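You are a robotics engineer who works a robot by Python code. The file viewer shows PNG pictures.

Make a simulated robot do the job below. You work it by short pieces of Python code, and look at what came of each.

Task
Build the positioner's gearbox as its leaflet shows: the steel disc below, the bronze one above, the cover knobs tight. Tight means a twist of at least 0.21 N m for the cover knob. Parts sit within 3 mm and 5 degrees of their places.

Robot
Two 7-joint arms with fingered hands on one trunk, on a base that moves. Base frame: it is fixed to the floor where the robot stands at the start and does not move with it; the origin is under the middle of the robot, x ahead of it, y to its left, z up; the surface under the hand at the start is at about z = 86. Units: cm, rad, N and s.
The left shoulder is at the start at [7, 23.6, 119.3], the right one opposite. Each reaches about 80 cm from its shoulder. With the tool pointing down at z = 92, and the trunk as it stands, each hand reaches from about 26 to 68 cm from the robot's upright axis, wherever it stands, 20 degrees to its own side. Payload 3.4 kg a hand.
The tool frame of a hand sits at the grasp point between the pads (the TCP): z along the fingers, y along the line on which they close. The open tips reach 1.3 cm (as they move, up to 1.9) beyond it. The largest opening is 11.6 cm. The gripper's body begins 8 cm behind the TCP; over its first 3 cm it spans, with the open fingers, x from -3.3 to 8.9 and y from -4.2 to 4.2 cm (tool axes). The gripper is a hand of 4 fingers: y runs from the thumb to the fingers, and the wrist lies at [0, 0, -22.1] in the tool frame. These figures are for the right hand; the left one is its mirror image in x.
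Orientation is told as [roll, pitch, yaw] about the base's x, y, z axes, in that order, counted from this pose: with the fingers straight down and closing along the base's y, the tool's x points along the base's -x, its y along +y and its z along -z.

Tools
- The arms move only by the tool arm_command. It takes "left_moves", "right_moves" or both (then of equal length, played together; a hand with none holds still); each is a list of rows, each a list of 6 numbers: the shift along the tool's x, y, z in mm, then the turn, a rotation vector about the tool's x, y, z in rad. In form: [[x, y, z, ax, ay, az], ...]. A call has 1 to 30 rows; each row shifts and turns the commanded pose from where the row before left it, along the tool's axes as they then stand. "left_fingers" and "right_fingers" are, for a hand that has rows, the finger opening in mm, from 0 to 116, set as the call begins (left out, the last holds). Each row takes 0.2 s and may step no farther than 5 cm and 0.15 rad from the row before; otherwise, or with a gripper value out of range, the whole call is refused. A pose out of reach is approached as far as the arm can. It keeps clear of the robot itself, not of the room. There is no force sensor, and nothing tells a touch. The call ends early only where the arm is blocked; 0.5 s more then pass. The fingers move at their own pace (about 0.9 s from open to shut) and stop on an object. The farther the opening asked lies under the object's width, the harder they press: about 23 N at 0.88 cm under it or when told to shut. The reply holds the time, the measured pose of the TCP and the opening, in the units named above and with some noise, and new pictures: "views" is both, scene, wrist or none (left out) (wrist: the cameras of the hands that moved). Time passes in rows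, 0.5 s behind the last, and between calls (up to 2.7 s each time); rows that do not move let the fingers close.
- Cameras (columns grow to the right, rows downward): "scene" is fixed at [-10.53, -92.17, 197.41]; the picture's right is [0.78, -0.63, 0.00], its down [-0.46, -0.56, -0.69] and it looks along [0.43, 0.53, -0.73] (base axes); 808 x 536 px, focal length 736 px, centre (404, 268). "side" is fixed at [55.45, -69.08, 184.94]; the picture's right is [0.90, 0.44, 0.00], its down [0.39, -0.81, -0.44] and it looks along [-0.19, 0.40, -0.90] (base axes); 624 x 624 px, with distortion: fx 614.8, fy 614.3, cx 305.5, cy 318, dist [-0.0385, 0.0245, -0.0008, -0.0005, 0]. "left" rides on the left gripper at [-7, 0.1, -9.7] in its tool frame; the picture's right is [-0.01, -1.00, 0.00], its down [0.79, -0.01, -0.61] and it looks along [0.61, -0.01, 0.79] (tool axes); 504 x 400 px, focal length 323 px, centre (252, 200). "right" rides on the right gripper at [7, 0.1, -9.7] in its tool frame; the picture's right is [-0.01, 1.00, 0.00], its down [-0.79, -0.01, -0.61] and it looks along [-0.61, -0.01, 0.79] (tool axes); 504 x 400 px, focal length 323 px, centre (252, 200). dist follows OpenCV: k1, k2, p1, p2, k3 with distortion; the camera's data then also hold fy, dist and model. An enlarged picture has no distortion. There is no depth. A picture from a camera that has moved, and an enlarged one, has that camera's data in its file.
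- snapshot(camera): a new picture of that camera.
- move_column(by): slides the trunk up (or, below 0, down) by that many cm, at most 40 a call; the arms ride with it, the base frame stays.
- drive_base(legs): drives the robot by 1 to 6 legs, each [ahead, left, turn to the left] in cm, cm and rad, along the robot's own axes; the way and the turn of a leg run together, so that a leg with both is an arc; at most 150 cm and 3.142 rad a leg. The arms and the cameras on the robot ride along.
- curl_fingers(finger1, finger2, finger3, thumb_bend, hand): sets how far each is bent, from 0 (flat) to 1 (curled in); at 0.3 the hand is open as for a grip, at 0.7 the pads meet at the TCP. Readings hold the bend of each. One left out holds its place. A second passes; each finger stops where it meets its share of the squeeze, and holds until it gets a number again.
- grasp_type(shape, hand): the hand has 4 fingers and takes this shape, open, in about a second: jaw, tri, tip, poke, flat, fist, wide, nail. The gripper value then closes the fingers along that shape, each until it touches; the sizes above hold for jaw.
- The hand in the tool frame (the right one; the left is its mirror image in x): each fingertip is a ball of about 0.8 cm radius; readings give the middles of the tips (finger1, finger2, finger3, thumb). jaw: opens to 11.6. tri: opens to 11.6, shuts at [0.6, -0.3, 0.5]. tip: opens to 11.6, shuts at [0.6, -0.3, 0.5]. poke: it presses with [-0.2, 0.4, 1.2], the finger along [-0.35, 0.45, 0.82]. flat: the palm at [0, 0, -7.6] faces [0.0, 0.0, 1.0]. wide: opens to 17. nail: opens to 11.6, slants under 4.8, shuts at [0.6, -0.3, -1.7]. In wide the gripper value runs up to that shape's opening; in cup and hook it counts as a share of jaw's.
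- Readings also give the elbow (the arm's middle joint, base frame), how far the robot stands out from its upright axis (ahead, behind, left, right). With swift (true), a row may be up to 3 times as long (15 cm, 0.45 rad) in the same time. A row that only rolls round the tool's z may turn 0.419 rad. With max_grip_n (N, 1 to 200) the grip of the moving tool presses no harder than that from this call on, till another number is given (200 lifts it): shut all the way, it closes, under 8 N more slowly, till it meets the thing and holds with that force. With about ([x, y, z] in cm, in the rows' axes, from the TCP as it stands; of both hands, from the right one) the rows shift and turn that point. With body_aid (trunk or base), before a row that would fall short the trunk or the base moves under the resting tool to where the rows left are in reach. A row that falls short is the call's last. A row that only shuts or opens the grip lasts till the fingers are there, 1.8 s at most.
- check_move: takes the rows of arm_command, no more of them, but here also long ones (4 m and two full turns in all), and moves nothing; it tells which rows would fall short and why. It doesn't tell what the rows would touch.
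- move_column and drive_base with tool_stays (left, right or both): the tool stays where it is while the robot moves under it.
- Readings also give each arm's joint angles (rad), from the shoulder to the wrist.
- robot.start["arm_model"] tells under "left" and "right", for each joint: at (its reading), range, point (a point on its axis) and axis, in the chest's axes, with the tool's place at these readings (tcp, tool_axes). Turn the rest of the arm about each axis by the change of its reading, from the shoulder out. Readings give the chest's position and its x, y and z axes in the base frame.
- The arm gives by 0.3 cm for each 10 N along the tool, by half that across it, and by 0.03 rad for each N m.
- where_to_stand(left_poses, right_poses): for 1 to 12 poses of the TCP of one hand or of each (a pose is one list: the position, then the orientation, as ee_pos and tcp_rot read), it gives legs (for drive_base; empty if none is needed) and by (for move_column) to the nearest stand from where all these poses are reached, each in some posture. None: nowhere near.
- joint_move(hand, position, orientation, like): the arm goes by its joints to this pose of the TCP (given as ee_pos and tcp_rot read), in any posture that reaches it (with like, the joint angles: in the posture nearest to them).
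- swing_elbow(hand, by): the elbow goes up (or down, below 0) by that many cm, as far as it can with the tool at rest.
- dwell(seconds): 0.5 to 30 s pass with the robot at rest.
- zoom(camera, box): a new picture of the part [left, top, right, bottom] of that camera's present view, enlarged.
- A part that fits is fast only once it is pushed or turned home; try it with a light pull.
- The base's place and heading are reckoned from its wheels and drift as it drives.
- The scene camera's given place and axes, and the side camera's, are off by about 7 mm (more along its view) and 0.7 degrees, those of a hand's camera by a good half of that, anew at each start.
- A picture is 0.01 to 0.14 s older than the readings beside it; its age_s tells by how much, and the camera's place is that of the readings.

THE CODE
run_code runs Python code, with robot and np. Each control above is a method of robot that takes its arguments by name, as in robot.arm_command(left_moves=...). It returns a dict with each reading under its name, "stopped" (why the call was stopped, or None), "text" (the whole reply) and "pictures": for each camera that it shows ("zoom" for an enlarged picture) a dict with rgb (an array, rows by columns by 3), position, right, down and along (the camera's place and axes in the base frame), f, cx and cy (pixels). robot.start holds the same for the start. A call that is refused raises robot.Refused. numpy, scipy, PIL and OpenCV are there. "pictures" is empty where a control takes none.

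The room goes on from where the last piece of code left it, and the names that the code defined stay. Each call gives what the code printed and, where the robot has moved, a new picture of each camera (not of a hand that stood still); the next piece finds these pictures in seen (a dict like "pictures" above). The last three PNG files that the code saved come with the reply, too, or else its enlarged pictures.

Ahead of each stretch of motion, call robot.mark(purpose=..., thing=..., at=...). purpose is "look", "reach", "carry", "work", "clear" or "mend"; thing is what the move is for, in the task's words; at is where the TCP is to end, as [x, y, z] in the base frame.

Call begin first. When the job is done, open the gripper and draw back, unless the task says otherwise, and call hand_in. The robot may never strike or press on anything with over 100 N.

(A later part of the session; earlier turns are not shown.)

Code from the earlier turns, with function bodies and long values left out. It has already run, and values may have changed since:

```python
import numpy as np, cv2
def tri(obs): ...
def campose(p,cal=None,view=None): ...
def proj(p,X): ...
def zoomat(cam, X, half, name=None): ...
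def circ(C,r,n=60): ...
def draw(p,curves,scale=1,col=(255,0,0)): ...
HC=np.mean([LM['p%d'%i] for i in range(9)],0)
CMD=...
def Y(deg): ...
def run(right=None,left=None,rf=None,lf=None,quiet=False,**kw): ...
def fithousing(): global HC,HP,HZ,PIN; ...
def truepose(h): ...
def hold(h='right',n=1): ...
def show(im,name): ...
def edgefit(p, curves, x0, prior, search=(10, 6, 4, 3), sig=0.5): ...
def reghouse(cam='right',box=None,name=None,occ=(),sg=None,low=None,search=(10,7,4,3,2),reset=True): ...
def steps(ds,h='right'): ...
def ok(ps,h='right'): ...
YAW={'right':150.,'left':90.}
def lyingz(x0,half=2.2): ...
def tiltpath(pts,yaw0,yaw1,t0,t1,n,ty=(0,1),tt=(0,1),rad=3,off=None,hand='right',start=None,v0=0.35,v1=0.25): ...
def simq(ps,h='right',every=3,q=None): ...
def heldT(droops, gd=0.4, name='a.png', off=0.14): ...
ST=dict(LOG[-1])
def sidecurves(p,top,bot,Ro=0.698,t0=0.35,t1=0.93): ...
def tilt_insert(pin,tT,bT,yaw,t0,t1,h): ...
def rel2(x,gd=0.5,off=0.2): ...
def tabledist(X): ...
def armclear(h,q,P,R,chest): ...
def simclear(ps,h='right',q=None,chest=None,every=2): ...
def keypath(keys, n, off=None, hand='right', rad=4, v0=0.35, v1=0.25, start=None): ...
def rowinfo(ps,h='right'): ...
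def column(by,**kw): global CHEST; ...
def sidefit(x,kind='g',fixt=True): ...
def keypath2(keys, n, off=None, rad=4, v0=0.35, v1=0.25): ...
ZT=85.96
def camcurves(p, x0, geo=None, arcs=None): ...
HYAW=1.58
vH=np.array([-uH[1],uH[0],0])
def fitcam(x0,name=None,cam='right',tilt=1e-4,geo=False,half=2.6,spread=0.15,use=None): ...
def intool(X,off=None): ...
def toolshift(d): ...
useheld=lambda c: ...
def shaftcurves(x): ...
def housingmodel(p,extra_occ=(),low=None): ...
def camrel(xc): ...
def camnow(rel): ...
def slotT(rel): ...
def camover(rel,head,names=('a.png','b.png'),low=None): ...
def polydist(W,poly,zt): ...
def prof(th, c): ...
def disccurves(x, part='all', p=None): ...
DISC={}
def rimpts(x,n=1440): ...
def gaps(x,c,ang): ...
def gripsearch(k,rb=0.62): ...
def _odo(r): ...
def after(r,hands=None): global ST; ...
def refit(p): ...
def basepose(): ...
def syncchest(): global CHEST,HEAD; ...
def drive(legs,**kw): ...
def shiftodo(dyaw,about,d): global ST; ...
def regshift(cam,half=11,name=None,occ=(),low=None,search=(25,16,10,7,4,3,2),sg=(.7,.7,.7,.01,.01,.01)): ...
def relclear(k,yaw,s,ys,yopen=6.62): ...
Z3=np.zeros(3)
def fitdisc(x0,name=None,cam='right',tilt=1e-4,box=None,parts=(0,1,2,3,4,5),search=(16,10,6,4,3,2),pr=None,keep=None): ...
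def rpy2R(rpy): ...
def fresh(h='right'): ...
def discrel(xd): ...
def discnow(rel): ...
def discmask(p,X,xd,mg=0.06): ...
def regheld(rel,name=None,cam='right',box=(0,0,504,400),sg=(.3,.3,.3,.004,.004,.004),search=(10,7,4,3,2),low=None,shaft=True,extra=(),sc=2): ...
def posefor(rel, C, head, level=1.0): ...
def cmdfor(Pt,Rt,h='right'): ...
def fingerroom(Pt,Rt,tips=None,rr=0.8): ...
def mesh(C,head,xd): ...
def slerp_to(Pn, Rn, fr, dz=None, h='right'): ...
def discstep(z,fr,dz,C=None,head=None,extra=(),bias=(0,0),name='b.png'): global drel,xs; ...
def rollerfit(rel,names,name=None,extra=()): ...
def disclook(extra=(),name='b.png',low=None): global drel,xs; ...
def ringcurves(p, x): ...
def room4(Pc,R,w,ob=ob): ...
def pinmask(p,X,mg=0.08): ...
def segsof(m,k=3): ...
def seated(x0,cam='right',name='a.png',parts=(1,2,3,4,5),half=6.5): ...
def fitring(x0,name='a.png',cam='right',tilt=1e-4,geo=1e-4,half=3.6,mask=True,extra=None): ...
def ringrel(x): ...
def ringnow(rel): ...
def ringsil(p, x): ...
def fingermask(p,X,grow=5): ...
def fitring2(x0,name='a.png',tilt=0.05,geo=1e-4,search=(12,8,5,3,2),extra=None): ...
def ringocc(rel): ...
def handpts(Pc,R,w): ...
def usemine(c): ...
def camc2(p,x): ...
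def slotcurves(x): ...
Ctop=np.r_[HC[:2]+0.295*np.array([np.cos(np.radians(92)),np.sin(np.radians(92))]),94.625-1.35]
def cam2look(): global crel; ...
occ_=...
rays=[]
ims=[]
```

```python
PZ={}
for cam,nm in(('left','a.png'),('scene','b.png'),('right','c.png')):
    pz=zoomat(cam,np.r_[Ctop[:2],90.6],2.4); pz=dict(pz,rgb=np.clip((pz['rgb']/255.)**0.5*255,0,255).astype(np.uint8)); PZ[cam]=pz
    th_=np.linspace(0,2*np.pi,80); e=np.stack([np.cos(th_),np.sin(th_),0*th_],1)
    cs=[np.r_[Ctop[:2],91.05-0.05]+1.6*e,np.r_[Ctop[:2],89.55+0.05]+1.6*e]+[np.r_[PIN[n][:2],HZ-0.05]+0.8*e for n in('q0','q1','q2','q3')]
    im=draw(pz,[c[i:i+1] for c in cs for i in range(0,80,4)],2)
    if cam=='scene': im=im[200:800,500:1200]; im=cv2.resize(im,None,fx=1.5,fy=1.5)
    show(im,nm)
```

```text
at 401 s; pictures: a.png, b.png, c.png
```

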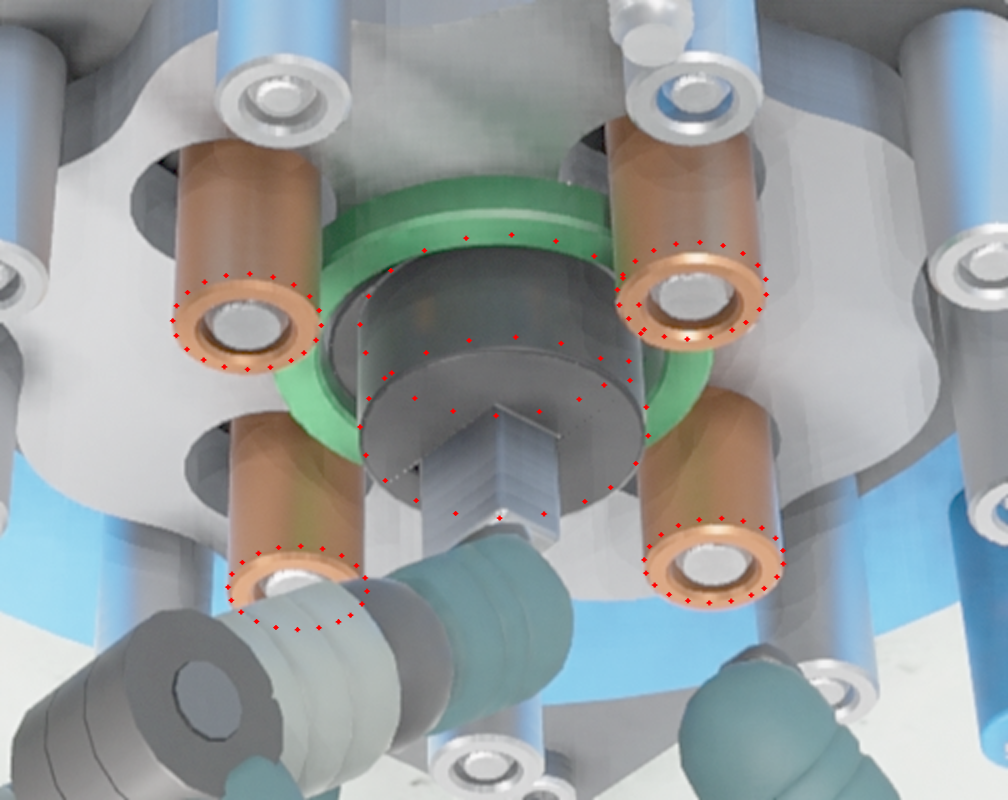

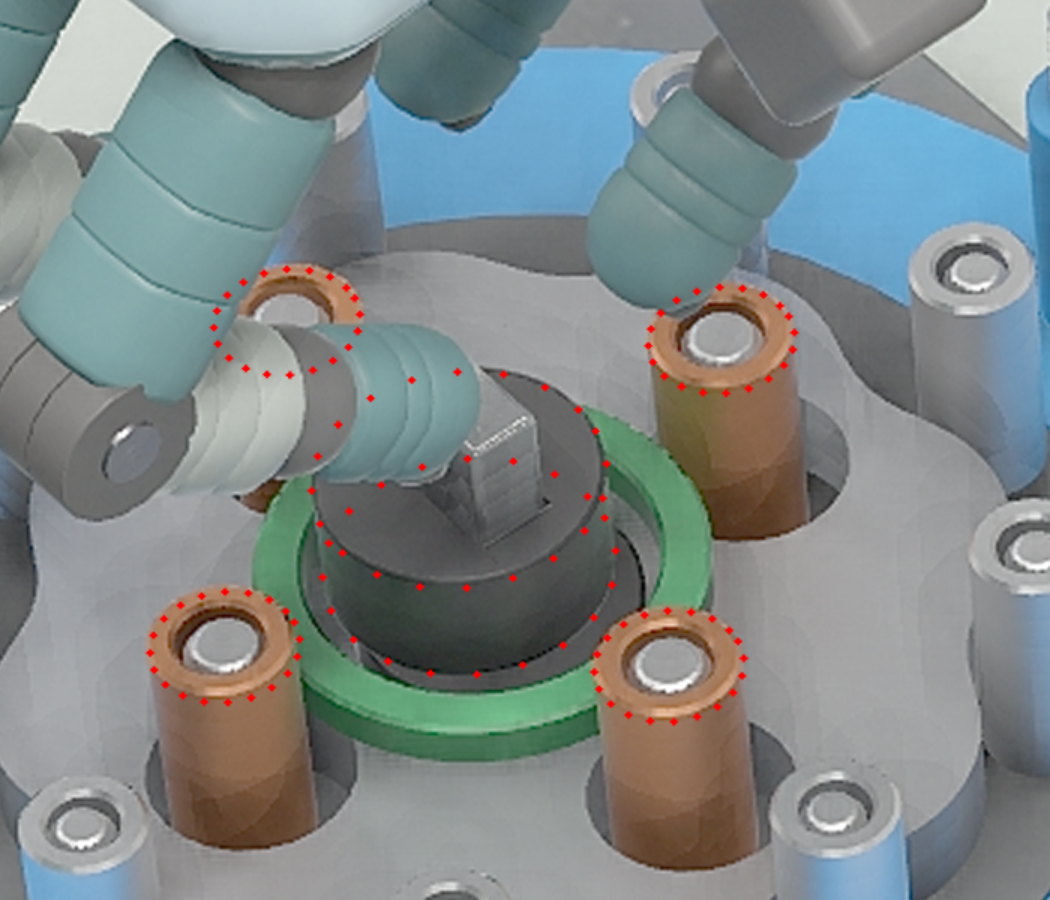

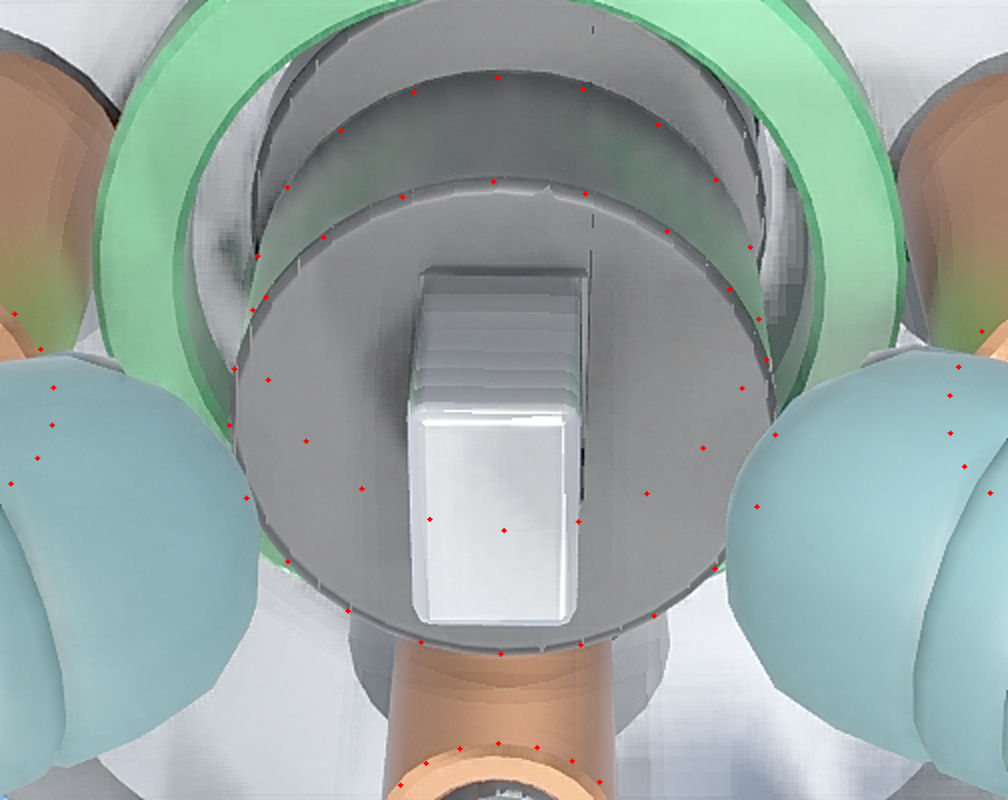

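```python
from scipy.optimize import minimize
def contacts(xd,rel,s,rb=0.62):
    # rel: hand yaw minus hole heading (deg); s: disc centre at tool x ; returns ball y and inward normals in tool xy
    R=Y(rel)[:2,:2]; th_=np.linspace(0,2*np.pi,1441)[:-1]; rimw=prof(th_,xd[11:16])[:,None]*np.stack([np.cos(th_+xd[6]),np.sin(th_+xd[6])],1); rim=rimw@R+[s,0]; out=[]
    for x_,sg in((1.9,1),(-1.9,1),(-1.9,-1),(1.9,-1)):
        m=np.abs(rim[:,0]-x_)<rb; yy=sg*rim[m,1]+np.sqrt(rb*rb-(rim[m,0]-x_)**2); k=yy.argmax(); c=np.array([x_,sg*yy[k]]); n=(rim[m][k]-c)/rb; out.append((c,rim[m][k],n))
    return out
def mureq(cs,s,W=6.8,F=11.5):
    Pn_=np.array([c[1] for c in cs])-[s,0]; N=np.array([c[2] for c in cs]); sg=np.array([-1,-1,1,1.])
    def ratio(v):
        f=np.stack([v[:4],sg*F+v[8]],1); fn=(f*N).sum(1); ft2=(f**2).sum(1)-fn**2+v[4:8]**2; return np.sqrt(np.maximum(ft2,1e-9))/np.maximum(fn,1e-3)
    cons=[{'type':'eq','fun':lambda v:np.array([v[:4].sum(),v[8],(Pn_[:,0]*(sg*F+v[8])-Pn_[:,1]*v[:4]).sum(),v[4:8].sum()-W,(v[4:8]*Pn_[:,0]).sum(),(v[4:8]*Pn_[:,1]).sum()])},{'type':'ineq','fun':lambda v:v[9]-ratio(v)}]
    so=minimize(lambda v:v[9],np.r_[0,0,0,0,[W/4]*4,0,1.],constraints=cons,method='SLSQP'); 
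    f0=np.degrees(np.arctan2(N[:,0],np.abs(N[:,1])))
    return so.x[9],f0,so.x[:4]
for rel,s in((109.42,1.243),(107.3,1.005)):
    cs=contacts(DISC['ds'],rel,s); mu,a,fx=mureq(cs,s,6.3); print('steel',[round(c[0][1],2) for c in cs],round(mu,2),a.round(0),fx.round(1))
CB=np.r_[HC[:2]+0.3*vH[:2],89.82+1.185]
def depth(yaw,s,cs,mg=0.05):
    # how far the disc's bottom gets below the roller tops before a finger is within mg of a roller
    R=Y(yaw); tips=[[c[0][0],c[0][1]+np.sign(c[0][1])*0.0,0.5] for c in cs]; tips2=[[c[0][0],c[0][1]+np.sign(c[0][1])*0.35,0.5] for c in cs]; best=-1; cl=None
    for d in np.arange(-0.2,1.27,0.09):
        Pt=np.r_[CB[:2],HZ-d+1.185]-R@np.array([s,0,0.2]); c_=min(f[0][0] for t in(tips,tips2) for f in fingerroom(Pt,R,t,0.74))
        if c_<mg: break
        best=d; cl=c_
    return round(best,2),cl
rows=[]
for yaw in np.arange(20,182,2.):
    for s in np.arange(-1.6,1.61,0.2):
        cs=contacts(DISC['db'],yaw-HYAW,s); d,cl=depth(yaw,s,cs)
        if d>0.3:
            mu,a,fx=mureq(cs,s); rows.append((yaw,round(s,1),d,cl,round(mu,2),a.round(0),np.array([c[0][1] for c in cs]).round(2)))
rows.sort(key=lambda r:r[4]); 
for r_ in rows[:40]: print(r_)
print(len(rows))
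```

```text
steel [np.float64(6.29), np.float64(5.29), np.float64(-5.05), np.float64(-6.18)] 0.23 [-12.  13.   8. -21.] [-2.6  2.2  4.4 -4. ]
steel [np.float64(6.26), np.float64(5.41), np.float64(-5.01), np.float64(-5.99)] 0.22 [-12.  10.  15. -31.] [-2.7  2.2  5.8 -5.3]
(np.float64(52.0), np.float64(-0.8), np.float64(0.61), 0.05, np.float64(0.2), array([ -7.,  18.,  34., -27.]), array([ 5.44,  6.21, -5.84, -5.08]))
(np.float64(54.0), np.float64(-0.8), np.float64(0.43), 0.07, np.float64(0.2), array([ -8.,  15.,  33., -42.]), array([ 5.51,  6.23, -5.75, -5.11]))
(np.float64(112.0), np.float64(0.2), np.float64(0.34), 0.05, np.float64(0.2), array([-2., 16., 12., -9.]), array([ 5.99,  5.98, -5.94, -6.07]))
(np.float64(130.0), np.float64(-0.8), np.float64(0.7), 0.05, np.float64(0.2), array([-35.,  34.,  16.,  -6.]), array([ 5.08,  5.79, -6.22, -5.48]))
(np.float64(174.0), np.float64(-0.8), np.float64(0.34), 0.1, np.float64(0.2), array([-43.,  32.,  14.,  -7.]), array([ 5.11,  5.74, -6.23, -5.52]))
(np.float64(54.0), np.float64(-1.0), np.float64(1.24), 0.13, np.float64(0.21), array([-13.,  10.,  32., -27.]), array([ 5.48,  6.27, -5.88, -4.96]))
(np.float64(56.0), np.float64(-1.0), np.float64(0.43), 0.09, np.float64(0.21), array([-15.,   6.,  31., -43.]), array([ 5.53,  6.27, -5.78, -4.99]))
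(np.float64(128.0), np.float64(-1.0), np.float64(1.06), 0.05, np.float64(0.21), array([-36.,  32.,   7., -15.]), array([ 4.97,  5.82, -6.27, -5.51]))
(np.float64(132.0), np.float64(-0.8), np.float64(0.43), 0.06, np.float64(0.21), array([-21.,  35.,  19.,  -5.]), array([ 5.08,  5.89, -6.19, -5.41]))
(np.float64(172.0), np.float64(-1.0), np.float64(1.24), 0.3, np.float64(0.21), array([-43.,  30.,   7., -16.]), array([ 4.99,  5.77, -6.27, -5.53]))
(np.float64(174.0), np.float64(-1.0), np.float64(1.24), 0.09, np.float64(0.21), array([-28.,  31.,   9., -14.]), array([ 4.96,  5.87, -6.27, -5.48]))
(np.float64(72.0), np.float64(0.2), np.float64(0.34), 0.05, np.float64(0.22), array([-9., 11., 19., -2.]), array([ 6.08,  5.92, -5.98, -5.96]))
(np.float64(130.0), np.float64(-1.0), np.float64(1.24), 0.21, np.float64(0.22), array([-21.,  31.,  11., -11.]), array([ 4.97,  5.92, -6.27, -5.45]))
(np.float64(36.0), np.float64(1.0), np.float64(0.43), 0.07, np.float64(0.23), array([ -4.,  17.,  48., -28.]), array([ 6.27,  5.55, -5.03, -5.73]))
(np.float64(52.0), np.float64(-1.0), np.float64(1.24), 0.21, np.float64(0.23), array([-11.,  13.,  31., -15.]), array([ 5.41,  6.26, -5.97, -5.  ]))
(np.float64(92.0), np.float64(-1.0), np.float64(1.24), 0.12, np.float64(0.23), array([-6., 21., 22., -5.]), array([ 5.22,  6.18, -6.16, -5.19]))
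(np.float64(176.0), np.float64(-1.0), np.float64(0.34), 0.1, np.float64(0.23), array([-16.,  30.,  14., -10.]), array([ 4.99,  5.96, -6.26, -5.42]))
(np.float64(48.0), np.float64(-1.2), np.float64(0.61), 0.06, np.float64(0.24), array([-11.,  15.,  19.,  -9.]), array([ 5.23,  6.26, -6.2 , -5.12]))
(np.float64(50.0), np.float64(-1.2), np.float64(1.24), 0.21, np.float64(0.24), array([-12.,  10.,  22.,  -9.]), array([ 5.31,  6.29, -6.15, -5.04]))
(np.float64(50.0), np.float64(-1.0), np.float64(0.61), 0.05, np.float64(0.24), array([-7., 15., 28., -9.]), array([ 5.34,  6.24, -6.06, -5.06]))
(np.float64(52.0), np.float64(-1.2), np.float64(1.24), 0.41, np.float64(0.24), array([-16.,   8.,  25., -11.]), array([ 5.37,  6.3 , -6.08, -4.96]))
(np.float64(54.0), np.float64(-1.2), np.float64(1.24), 0.33, np.float64(0.24), array([-18.,   6.,  28., -15.]), array([ 5.42,  6.3 , -6.  , -4.89]))
(np.float64(88.0), np.float64(-1.0), np.float64(0.34), 0.06, np.float64(0.24), array([-8., 27., 16., -9.]), array([ 5.06,  6.05, -6.24, -5.35]))
(np.float64(90.0), np.float64(-1.2), np.float64(1.24), 0.2, np.float64(0.24), array([ -8.,  18.,  14., -10.]), array([ 5.11,  6.2 , -6.26, -5.24]))
(np.float64(90.0), np.float64(-1.0), np.float64(0.7), 0.05, np.float64(0.24), array([-6., 24., 19., -5.]), array([ 5.14,  6.12, -6.2 , -5.27]))
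(np.float64(92.0), np.float64(-1.2), np.float64(1.24), 0.32, np.float64(0.24), array([-8., 15., 16., -9.]), array([ 5.19,  6.24, -6.23, -5.16]))
(np.float64(94.0), np.float64(-1.2), np.float64(1.24), 0.12, np.float64(0.24), array([-11.,  13.,  21.,  -9.]), array([ 5.27,  6.28, -6.18, -5.08]))
(np.float64(94.0), np.float64(-1.0), np.float64(0.43), 0.09, np.float64(0.24), array([-7., 18., 25., -7.]), array([ 5.3 ,  6.22, -6.09, -5.1 ]))
(np.float64(132.0), np.float64(-1.0), np.float64(1.24), 0.12, np.float64(0.24), array([-12.,  30.,  14.,  -9.]), array([ 5.02,  6.01, -6.25, -5.38]))
(np.float64(134.0), np.float64(-1.2), np.float64(1.24), 0.12, np.float64(0.24), array([ -8.,  21.,  14., -12.]), array([ 5.07,  6.17, -6.28, -5.28]))
(np.float64(136.0), np.float64(-1.2), np.float64(0.43), 0.07, np.float64(0.24), array([-8., 18., 16., -9.]), array([ 5.15,  6.22, -6.25, -5.2 ]))
(np.float64(174.0), np.float64(-1.2), np.float64(1.24), 0.12, np.float64(0.24), array([-16.,  29.,   4., -17.]), array([ 4.88,  5.99, -6.3 , -5.42]))
(np.float64(70.0), np.float64(0.4), np.float64(0.43), 0.05, np.float64(0.25), array([-3., 18., 21.,  1.]), array([ 6.06,  5.9 , -5.91, -6.02]))
(np.float64(86.0), np.float64(-1.2), np.float64(0.34), 0.07, np.float64(0.25), array([-10.,  26.,   9., -15.]), array([ 4.95,  6.07, -6.3 , -5.37]))
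(np.float64(88.0), np.float64(-1.2), np.float64(0.79), 0.05, np.float64(0.25), array([ -8.,  23.,  11., -13.]), array([ 5.03,  6.14, -6.29, -5.31]))
(np.float64(92.0), np.float64(-0.8), np.float64(0.43), 0.08, np.float64(0.25), array([-5., 25., 28., -6.]), array([ 5.24,  6.09, -6.07, -5.2 ]))
(np.float64(96.0), np.float64(-1.2), np.float64(0.52), 0.05, np.float64(0.25), array([-15.,  10.,  24.,  -9.]), array([ 5.34,  6.29, -6.12, -5.  ]))
(np.float64(128.0), np.float64(-1.2), np.float64(1.24), 0.22, np.float64(0.25), array([-22.,  30.,   2., -18.]), array([ 4.86,  5.94, -6.29, -5.45]))
(np.float64(130.0), np.float64(-1.2), np.float64(1.24), 0.41, np.float64(0.25), array([-12.,  27.,   6., -16.]), array([ 4.91,  6.03, -6.3 , -5.4 ]))
(np.float64(132.0), np.float64(-1.2), np.float64(1.24), 0.32, np.float64(0.25), array([ -8.,  24.,   9., -14.]), array([ 4.99,  6.11, -6.3 , -5.34]))
163
at 401 s; pictures: none, as the robot has not moved
```

```python
xb=DISC['db']; yawp=91.58+np.degrees(xb[3])-HYAW; Rp=Y(yawp); SB=-1.3
Pg=xb[:3]-Rp@np.array([SB,0,0]); Pg[2]=ZT+1.35; print(yawp,Pg)
robot.mark(purpose='reach',thing='bronze disc',at=[float(v) for v in Pg])
Pa,Ra=CMD['right']
ps=keypath([(Pa,92.8,1.0),([44,-15,95.5],90,0),([57,-37,95.5],81,0),(np.r_[Pg[:2]-[0.05,0.2],92.5],yawp,0)],16,off=Z3,rad=4); rowinfo(ps); ok(ps)
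run(right=ps); YAW['right']=yawp
r=robot.grasp_type(shape='wide',hand='right'); after(r); fresh()
xs=fitdisc(DISC['db'],'a.png',tilt=0.01,box=[84,0,404,254])
```

```text
77.9352377837533 [ 62.6296 -46.1756  87.31  ]
max step 33.0 max turn 0.021 n 16
right t 404.4 pos [ 62.618 -46.217  92.6  ] rpy [0.003, 0.001, 1.3585] err [0.04 0.16 0.1 ] [-0.     0.003 -0.002] w 1.81 stop None
   tips [[1.96, 1.68, -1.65], [-1.84, 1.7, -1.72], [-1.93, -1.67, -1.71], [1.89, -1.76, -1.74]] q [1.405, 1.824, -1.342, 1.801, -1.513, 1.627, 0.895] chest [2.46, -26.33, 111.8]
right disc [ 63.052 -44.854  87.055] head -11.97 tilt [-0.001  -0.0013] in tool [-1.459 -0.149  5.552] rel yaw 89.78 fit 0.09 1.0
at 405 s; pictures: scene, right, side, a.png
```

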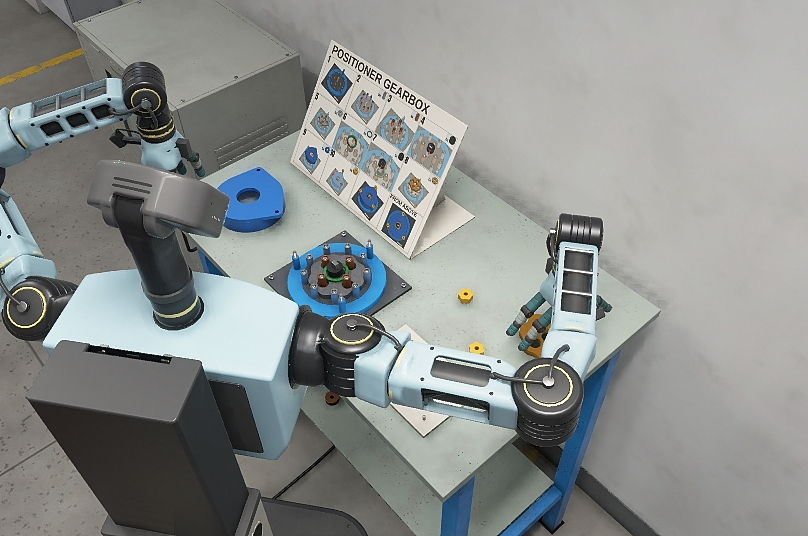

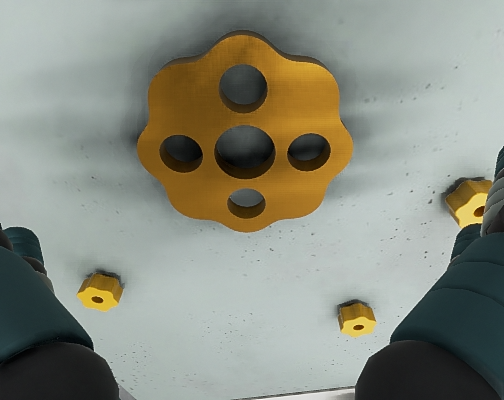

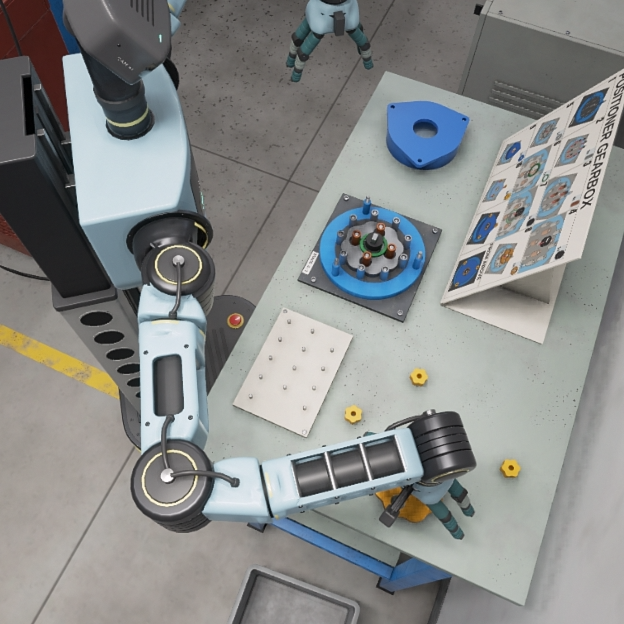

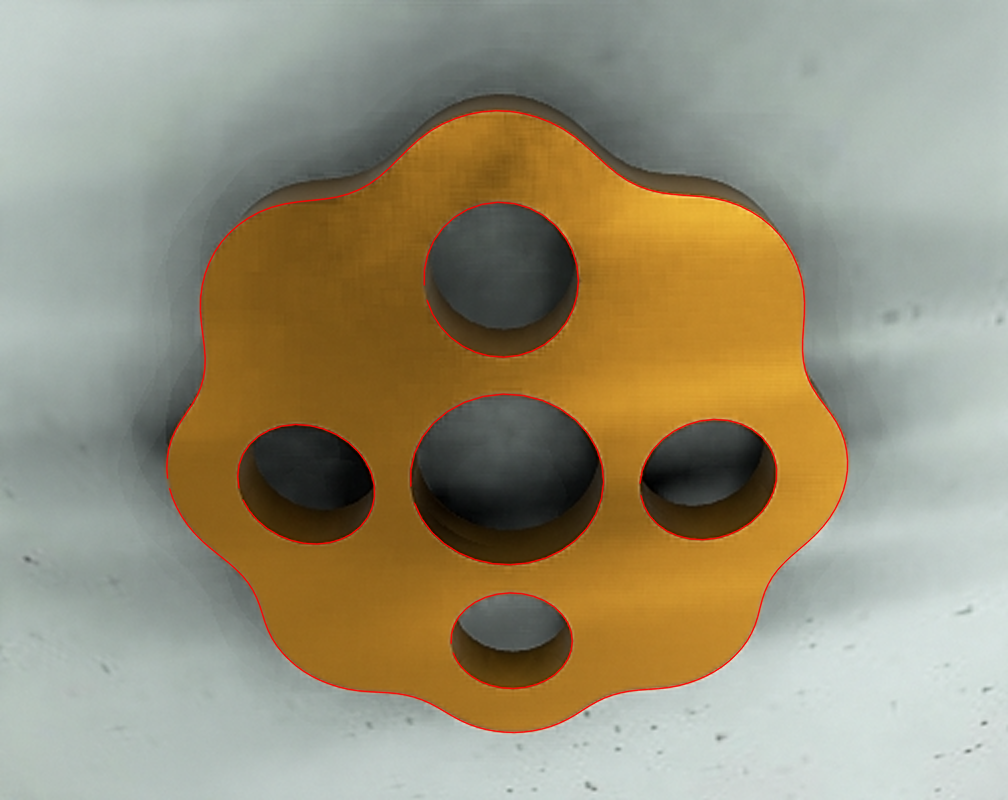

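```python
Pa,Ra=CMD['right']; yawp=YAW['right']+0.22
Pn=Pa+Ra@np.array([-0.16,-0.149,5.40])
run(right=slerp_to(Pn,Y(yawp),[.3,.6,.9,1,1,1,1],[.12,.32,.55,.75,.89,.97,1]),rf=124); YAW['right']=yawp; fresh()
xs=fitdisc(xs,'a.png',box=[42,60,462,393],tilt=0.01,parts=(0,1,2,3,4))
```

```text
right t 407.9 pos [ 62.578 -46.037  87.22 ] rpy [-0.002, 0.002, 1.3585] err [-0.18  0.21  0.12] [-0.002 -0.002 -0.006] w 12.5 stop None
   tips [[1.89, 6.93, 0.15], [-1.88, 6.92, 0.21], [-1.85, -7.02, 0.18], [1.76, -7.0, 0.16]] q [1.325, 1.819, -1.438, 1.808, -1.541, 1.452, 0.904] chest [2.46, -26.33, 111.8]
right disc [ 62.957 -44.86   86.999] head -11.97 tilt [-0.0002 -0.0007] in tool [-1.231 -0.121  0.219] rel yaw 89.78 fit 0.09 1.0
at 408 s; pictures: scene, right, side, a.png
```

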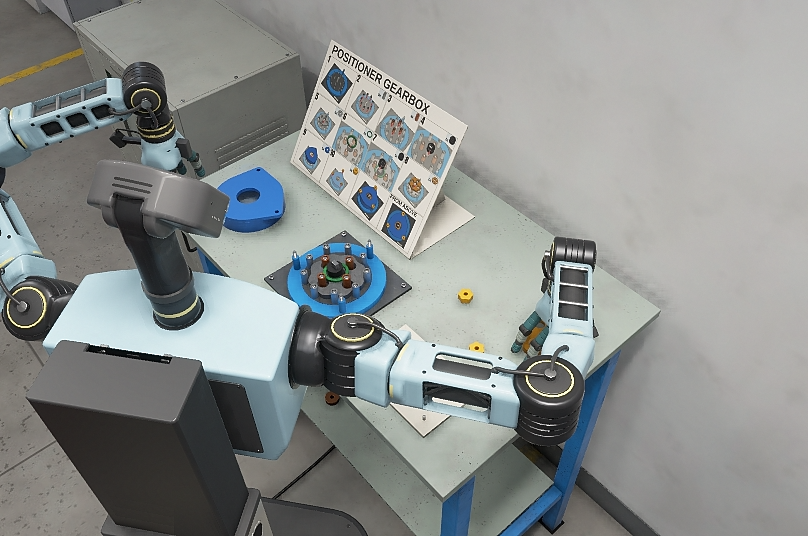

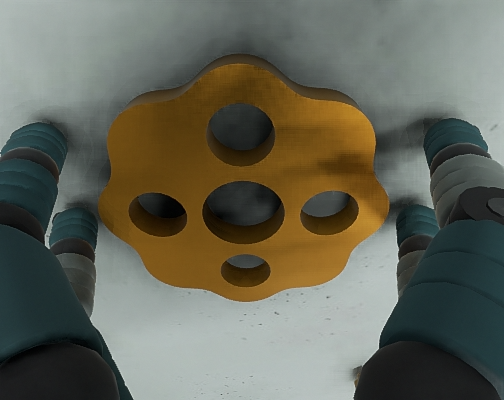

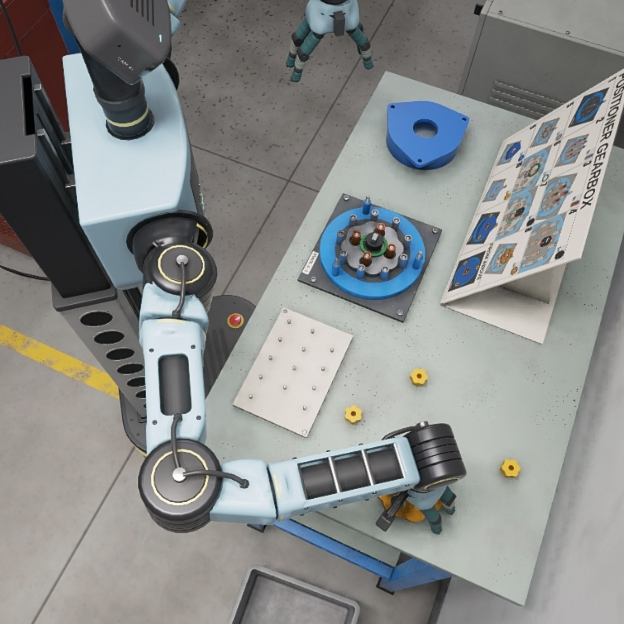

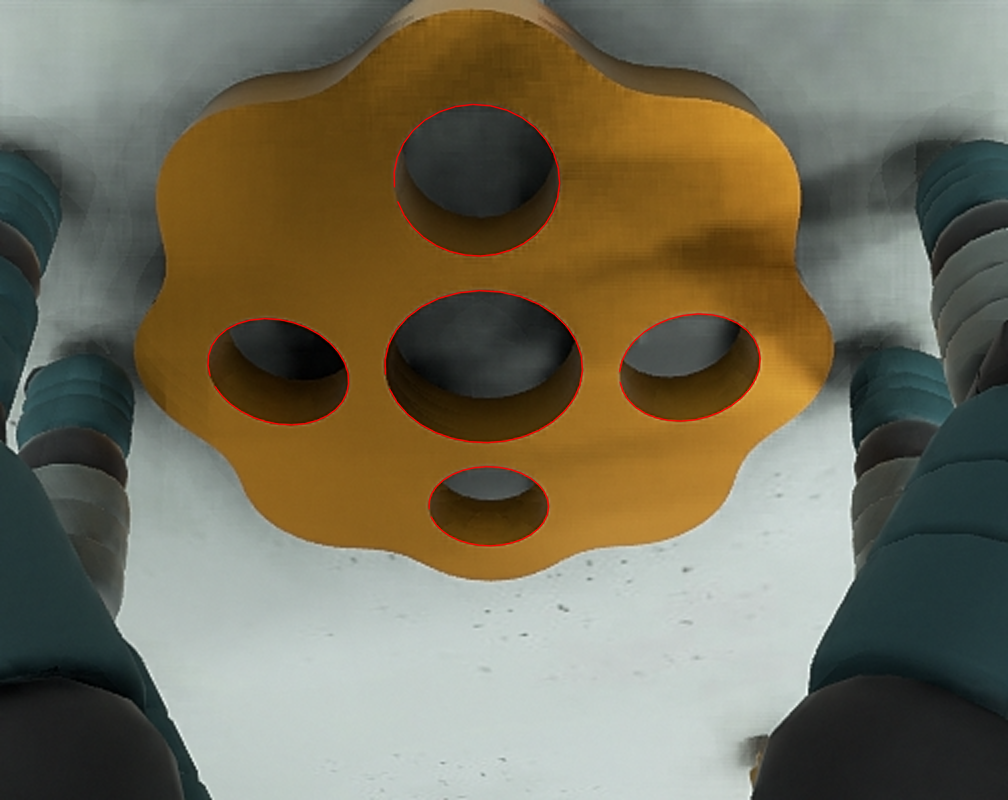

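```python
Pa,Ra=CMD['right']; Pn=Pa+Ra@np.array([0.08,-0.12,0.17])
run(right=slerp_to(Pn,Y(YAW['right']+0.2),[1,1])); YAW['right']+=0.2
run(right=hold('right',4),rf=0,max_grip_n=200); fresh()
xs=fitdisc(xs,'a.png',box=[42,60,462,393],tilt=0.01,parts=(0,1,2,3,4)); drel=discrel(xs)
```

```text
right t 408.4 pos [ 62.668 -46.108  87.1  ] rpy [0.001, 0.001, 1.3655] err [-0.19  0.25  0.17] [-0.001  0.001 -0.002] w 12.5 stop None
   tips [[1.89, 6.93, 0.15], [-1.88, 6.92, 0.21], [-1.85, -7.02, 0.18], [1.76, -7.0, 0.16]] q [1.321, 1.817, -1.442, 1.803, -1.539, 1.447, 0.892] chest [2.46, -26.33, 111.8]
right t 410.1 pos [ 62.698 -46.058  87.12 ] rpy [0.001, 0.001, 1.3675] err [-0.16  0.3   0.19] [-0.001  0.001 -0.   ] w 9.46 stop None
   tips [[1.91, 5.24, 0.37], [-1.94, 6.38, 0.42], [-1.89, -6.46, 0.41], [1.78, -5.2, 0.48]] q [1.321, 1.813, -1.44, 1.801, -1.541, 1.449, 0.892] chest [2.42, -26.33, 111.8]
right disc [ 62.992 -44.863  87.036] head -11.91 tilt [0.0003 0.0007] in tool [-1.23  -0.047  0.082] rel yaw 0.28 fit 0.08 1.0
at 410 s; pictures: scene, right, side, a.png
```

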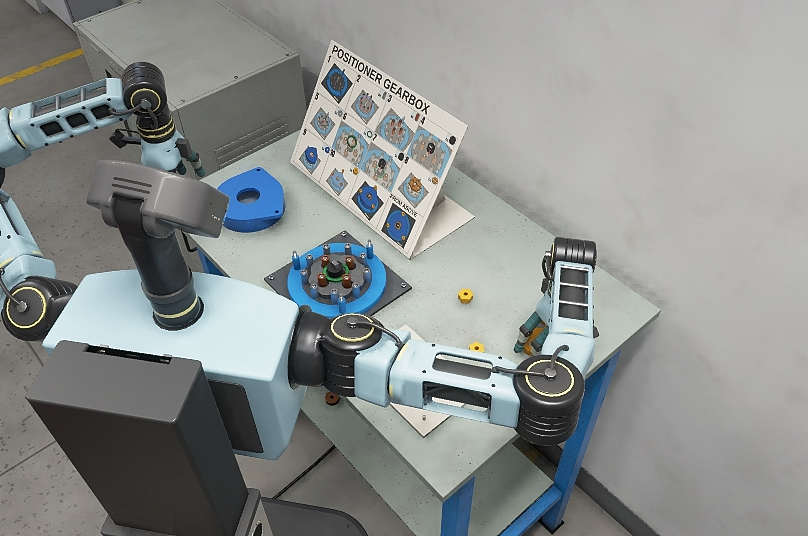

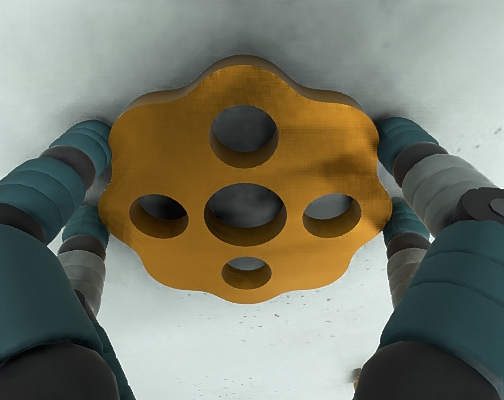

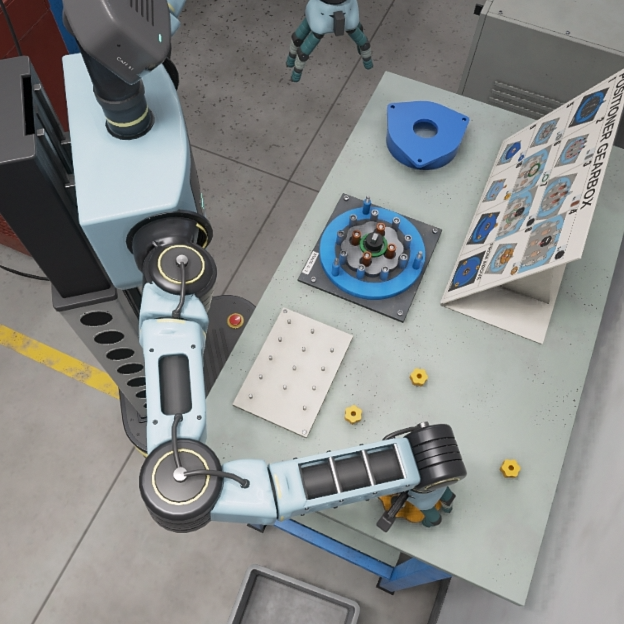

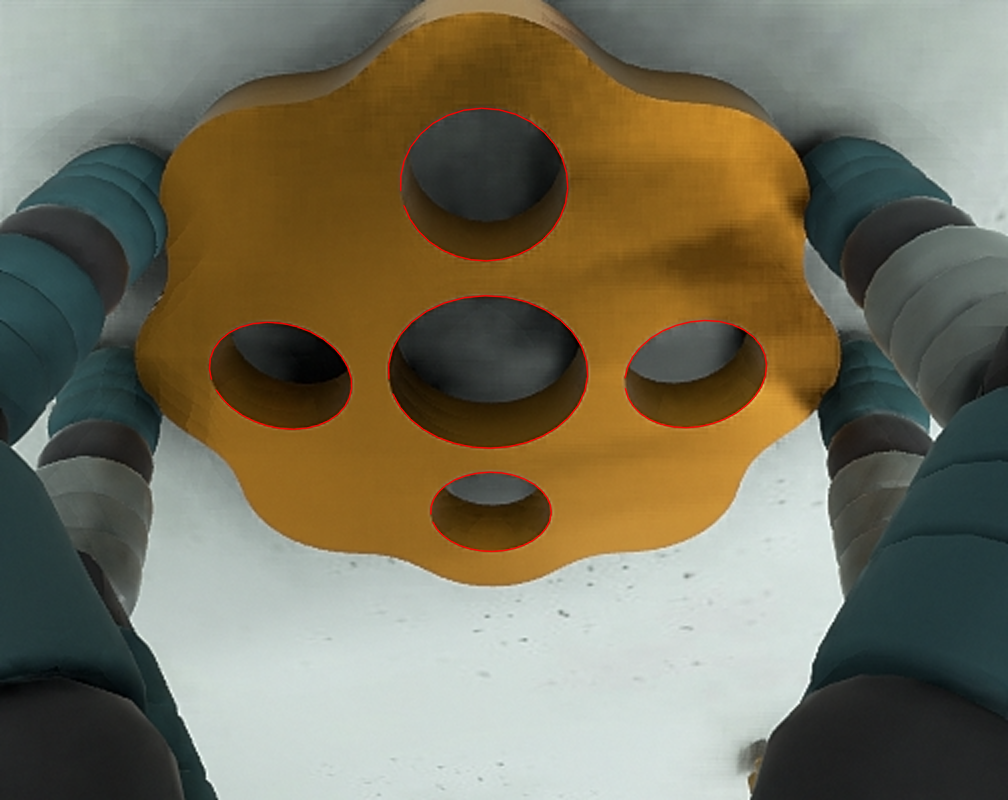

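```python
Ptar=CB-Y(91.6)@drel[0]
robot.mark(purpose='carry',thing='bronze disc',at=[float(v) for v in Ptar])
run(right=steps([[0,0,0.1],[0,0,0.2],[0,0,0.2]]),rf=0); fresh()
xs=fitdisc(discnow(drel),'a.png',box=[42,60,462,393],tilt=0.02,parts=(0,1,2,3,4)); drel=discrel(xs); print(ST['right_bend'])
```

```text
right t 410.8 pos [ 62.738 -46.008  87.37 ] rpy [0.003, 0.001, 1.3685] err [-0.12  0.35  0.24] [-0.     0.003  0.001] w 9.4 stop None
   tips [[1.86, 5.03, 0.5], [-1.9, 6.16, 0.52], [-1.9, -6.26, 0.47], [1.92, -5.13, 0.43]] q [1.323, 1.815, -1.438, 1.801, -1.538, 1.452, 0.892] chest [2.46, -26.31, 111.79]
right disc [ 63.034 -44.856  87.196] head -11.97 tilt [0.0002 0.0015] in tool [-1.188 -0.059  0.173] rel yaw 0.38 fit 0.08 1.0
[0.41, 0.33, 0.33, 0.41]
at 411 s; pictures: scene, side, a.png
```

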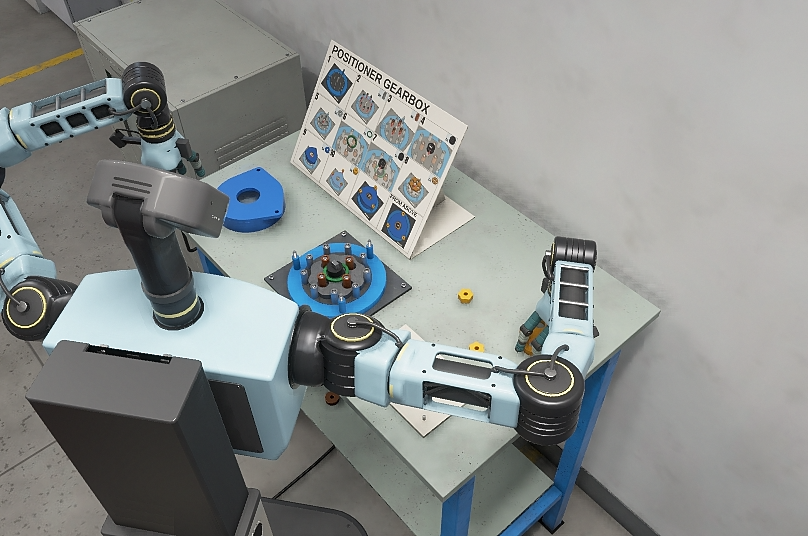

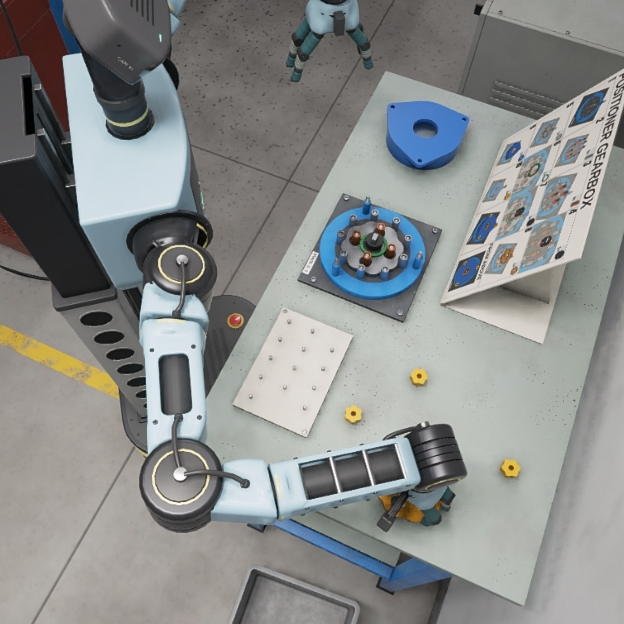

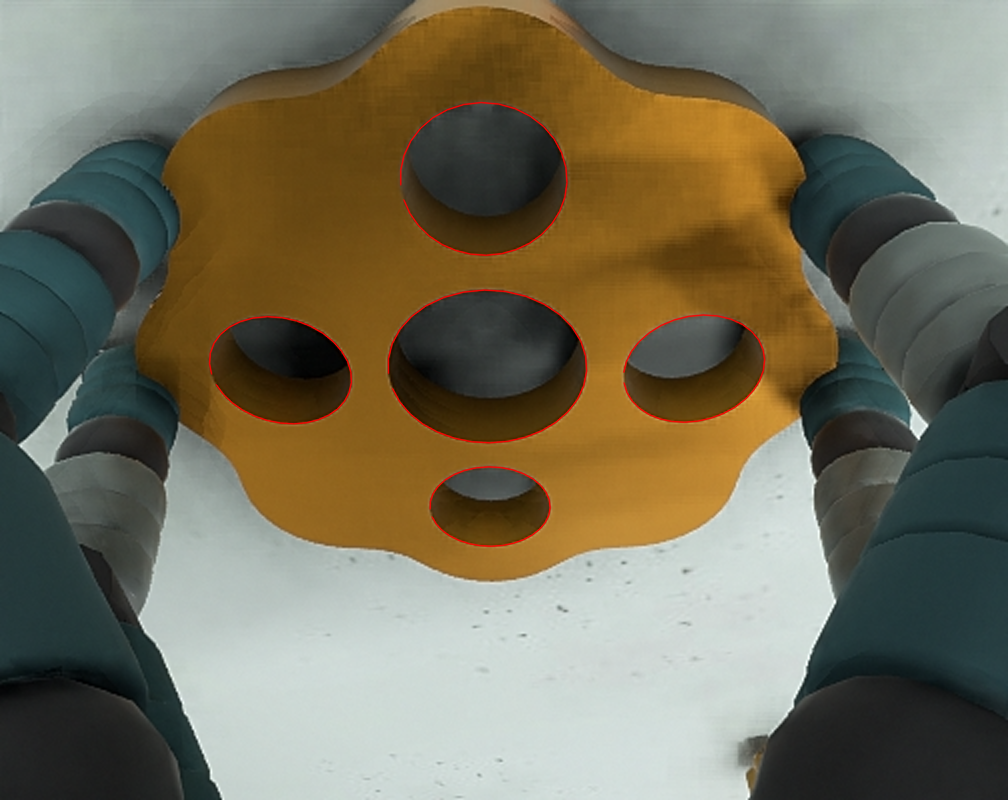

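```python
run(right=steps([[0,0,z] for z in(0.15,0.4,0.8,1.3,1.8,2.3,2.6,2.75)])); fresh()
xs=fitdisc(discnow(drel),'a.png',box=[42,60,462,393],tilt=0.03,parts=(0,1,2,3,4)); drel=discrel(xs); print(drel[:3])
```

```text
right t 412.8 pos [ 62.768 -46.048  90.04 ] rpy [0.003, 0.004, 1.3665] err [-0.09  0.31  0.16] [-0.003  0.004 -0.001] w 9.4 stop None
   tips [[1.86, 5.03, 0.5], [-1.9, 6.16, 0.52], [-1.9, -6.26, 0.47], [1.9, -5.09, 0.49]] q [1.426, 1.819, -1.443, 1.808, -1.543, 1.552, 0.895] chest [2.72, -26.34, 112.01]
right disc [ 63.057 -44.909  89.817] head -12.14 tilt [-0.0232  0.0059] in tool [-1.175 -0.053  0.218] rel yaw 0.44 fit 0.1 0.99
(array([-1.1753, -0.0525,  0.2183]), array([ 0.0078, -1.    , -0.0016]), array([-0.0198,  0.0014, -0.9998]))
at 413 s; pictures: scene, right, side, a.png
```

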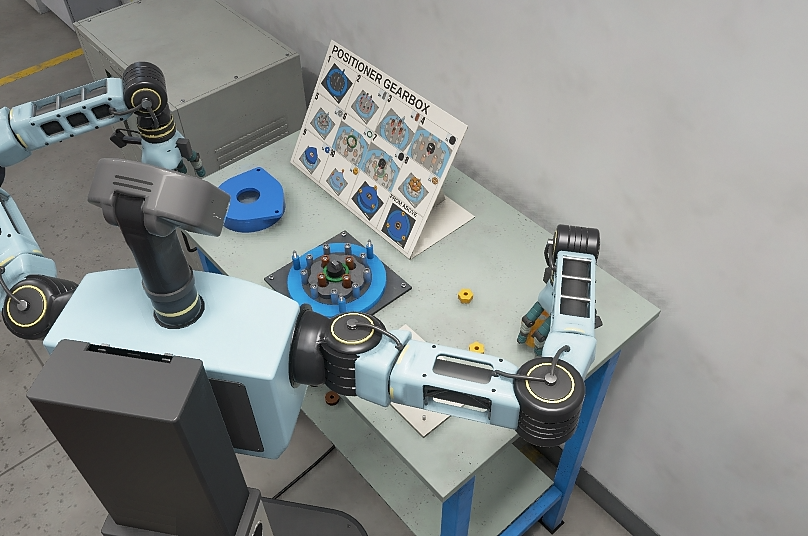

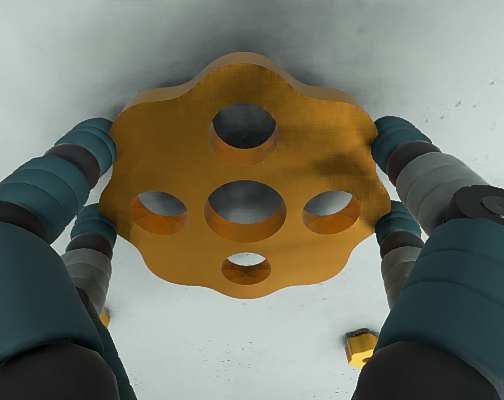

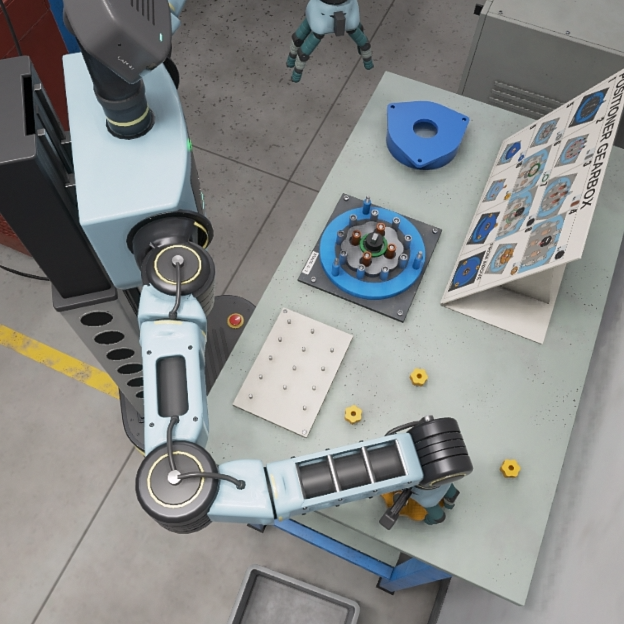

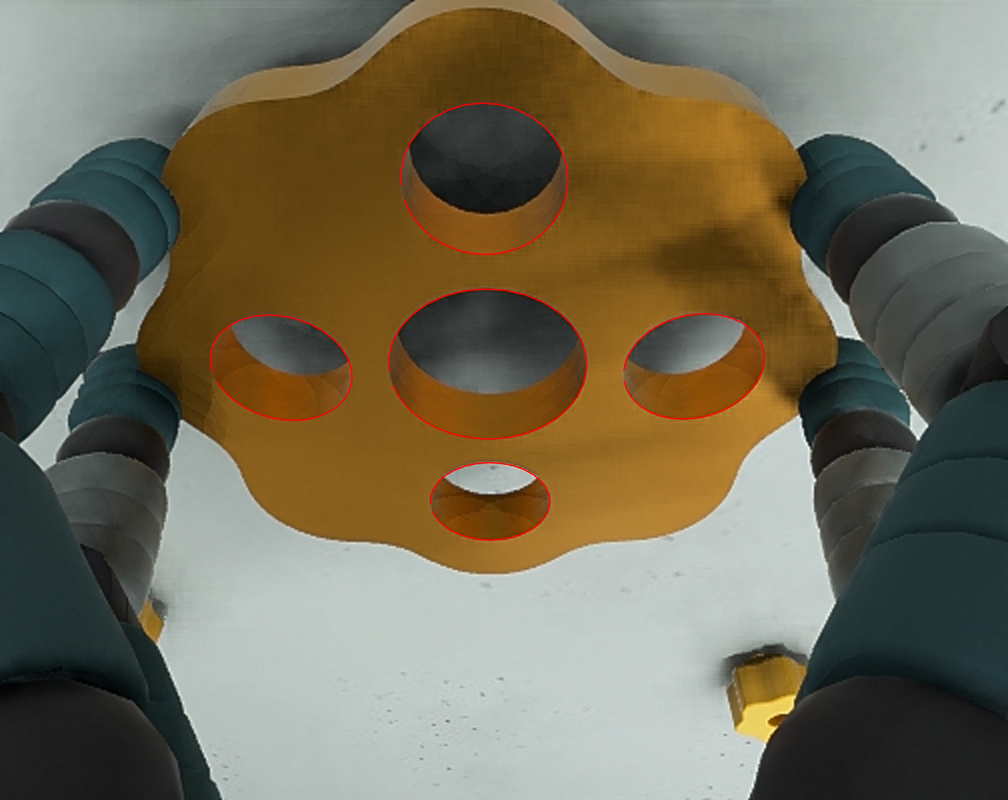

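```python
ps=keypath([(CMD['right'][0],YAW['right'],0),([51,-29.5,90.3],86,0.6)],20,off=Z3,rad=0,v0=.1,v1=.1); rowinfo(ps); ok(ps)
run(right=ps); YAW['right']=86; fresh()
xs=fitdisc(discnow(drel),'a.png',box=[42,60,462,393],tilt=0.03,parts=(0,1,2,3,4)); drel=discrel(xs); print(drel[:3])
```

```text
max step 13.0 max turn 0.008 n 20
right t 417.4 pos [ 51.007 -29.177  90.37 ] rpy [0.0, -0.007, 1.4955] err [0.01 0.32 0.07] [-0.003  0.    -0.005] w 9.37 stop None
   tips [[1.86, 5.03, 0.5], [-1.9, 6.16, 0.52], [-1.9, -6.26, 0.47], [1.9, -5.09, 0.49]] q [1.368, 1.569, -1.342, 2.265, -1.557, 1.581, 1.468] chest [2.55, -26.3, 111.97]
right disc [ 51.138 -28.019  90.115] head -4.61 tilt [-0.0242 -0.0007] in tool [-1.162 -0.045  0.264] rel yaw 0.34 fit 0.11 0.97
(array([-1.1624, -0.0446,  0.2642]), array([ 0.0059, -1.    , -0.0023]), array([-0.0318,  0.0021, -0.9995]))
at 417 s; pictures: scene, right, side, a.png
```

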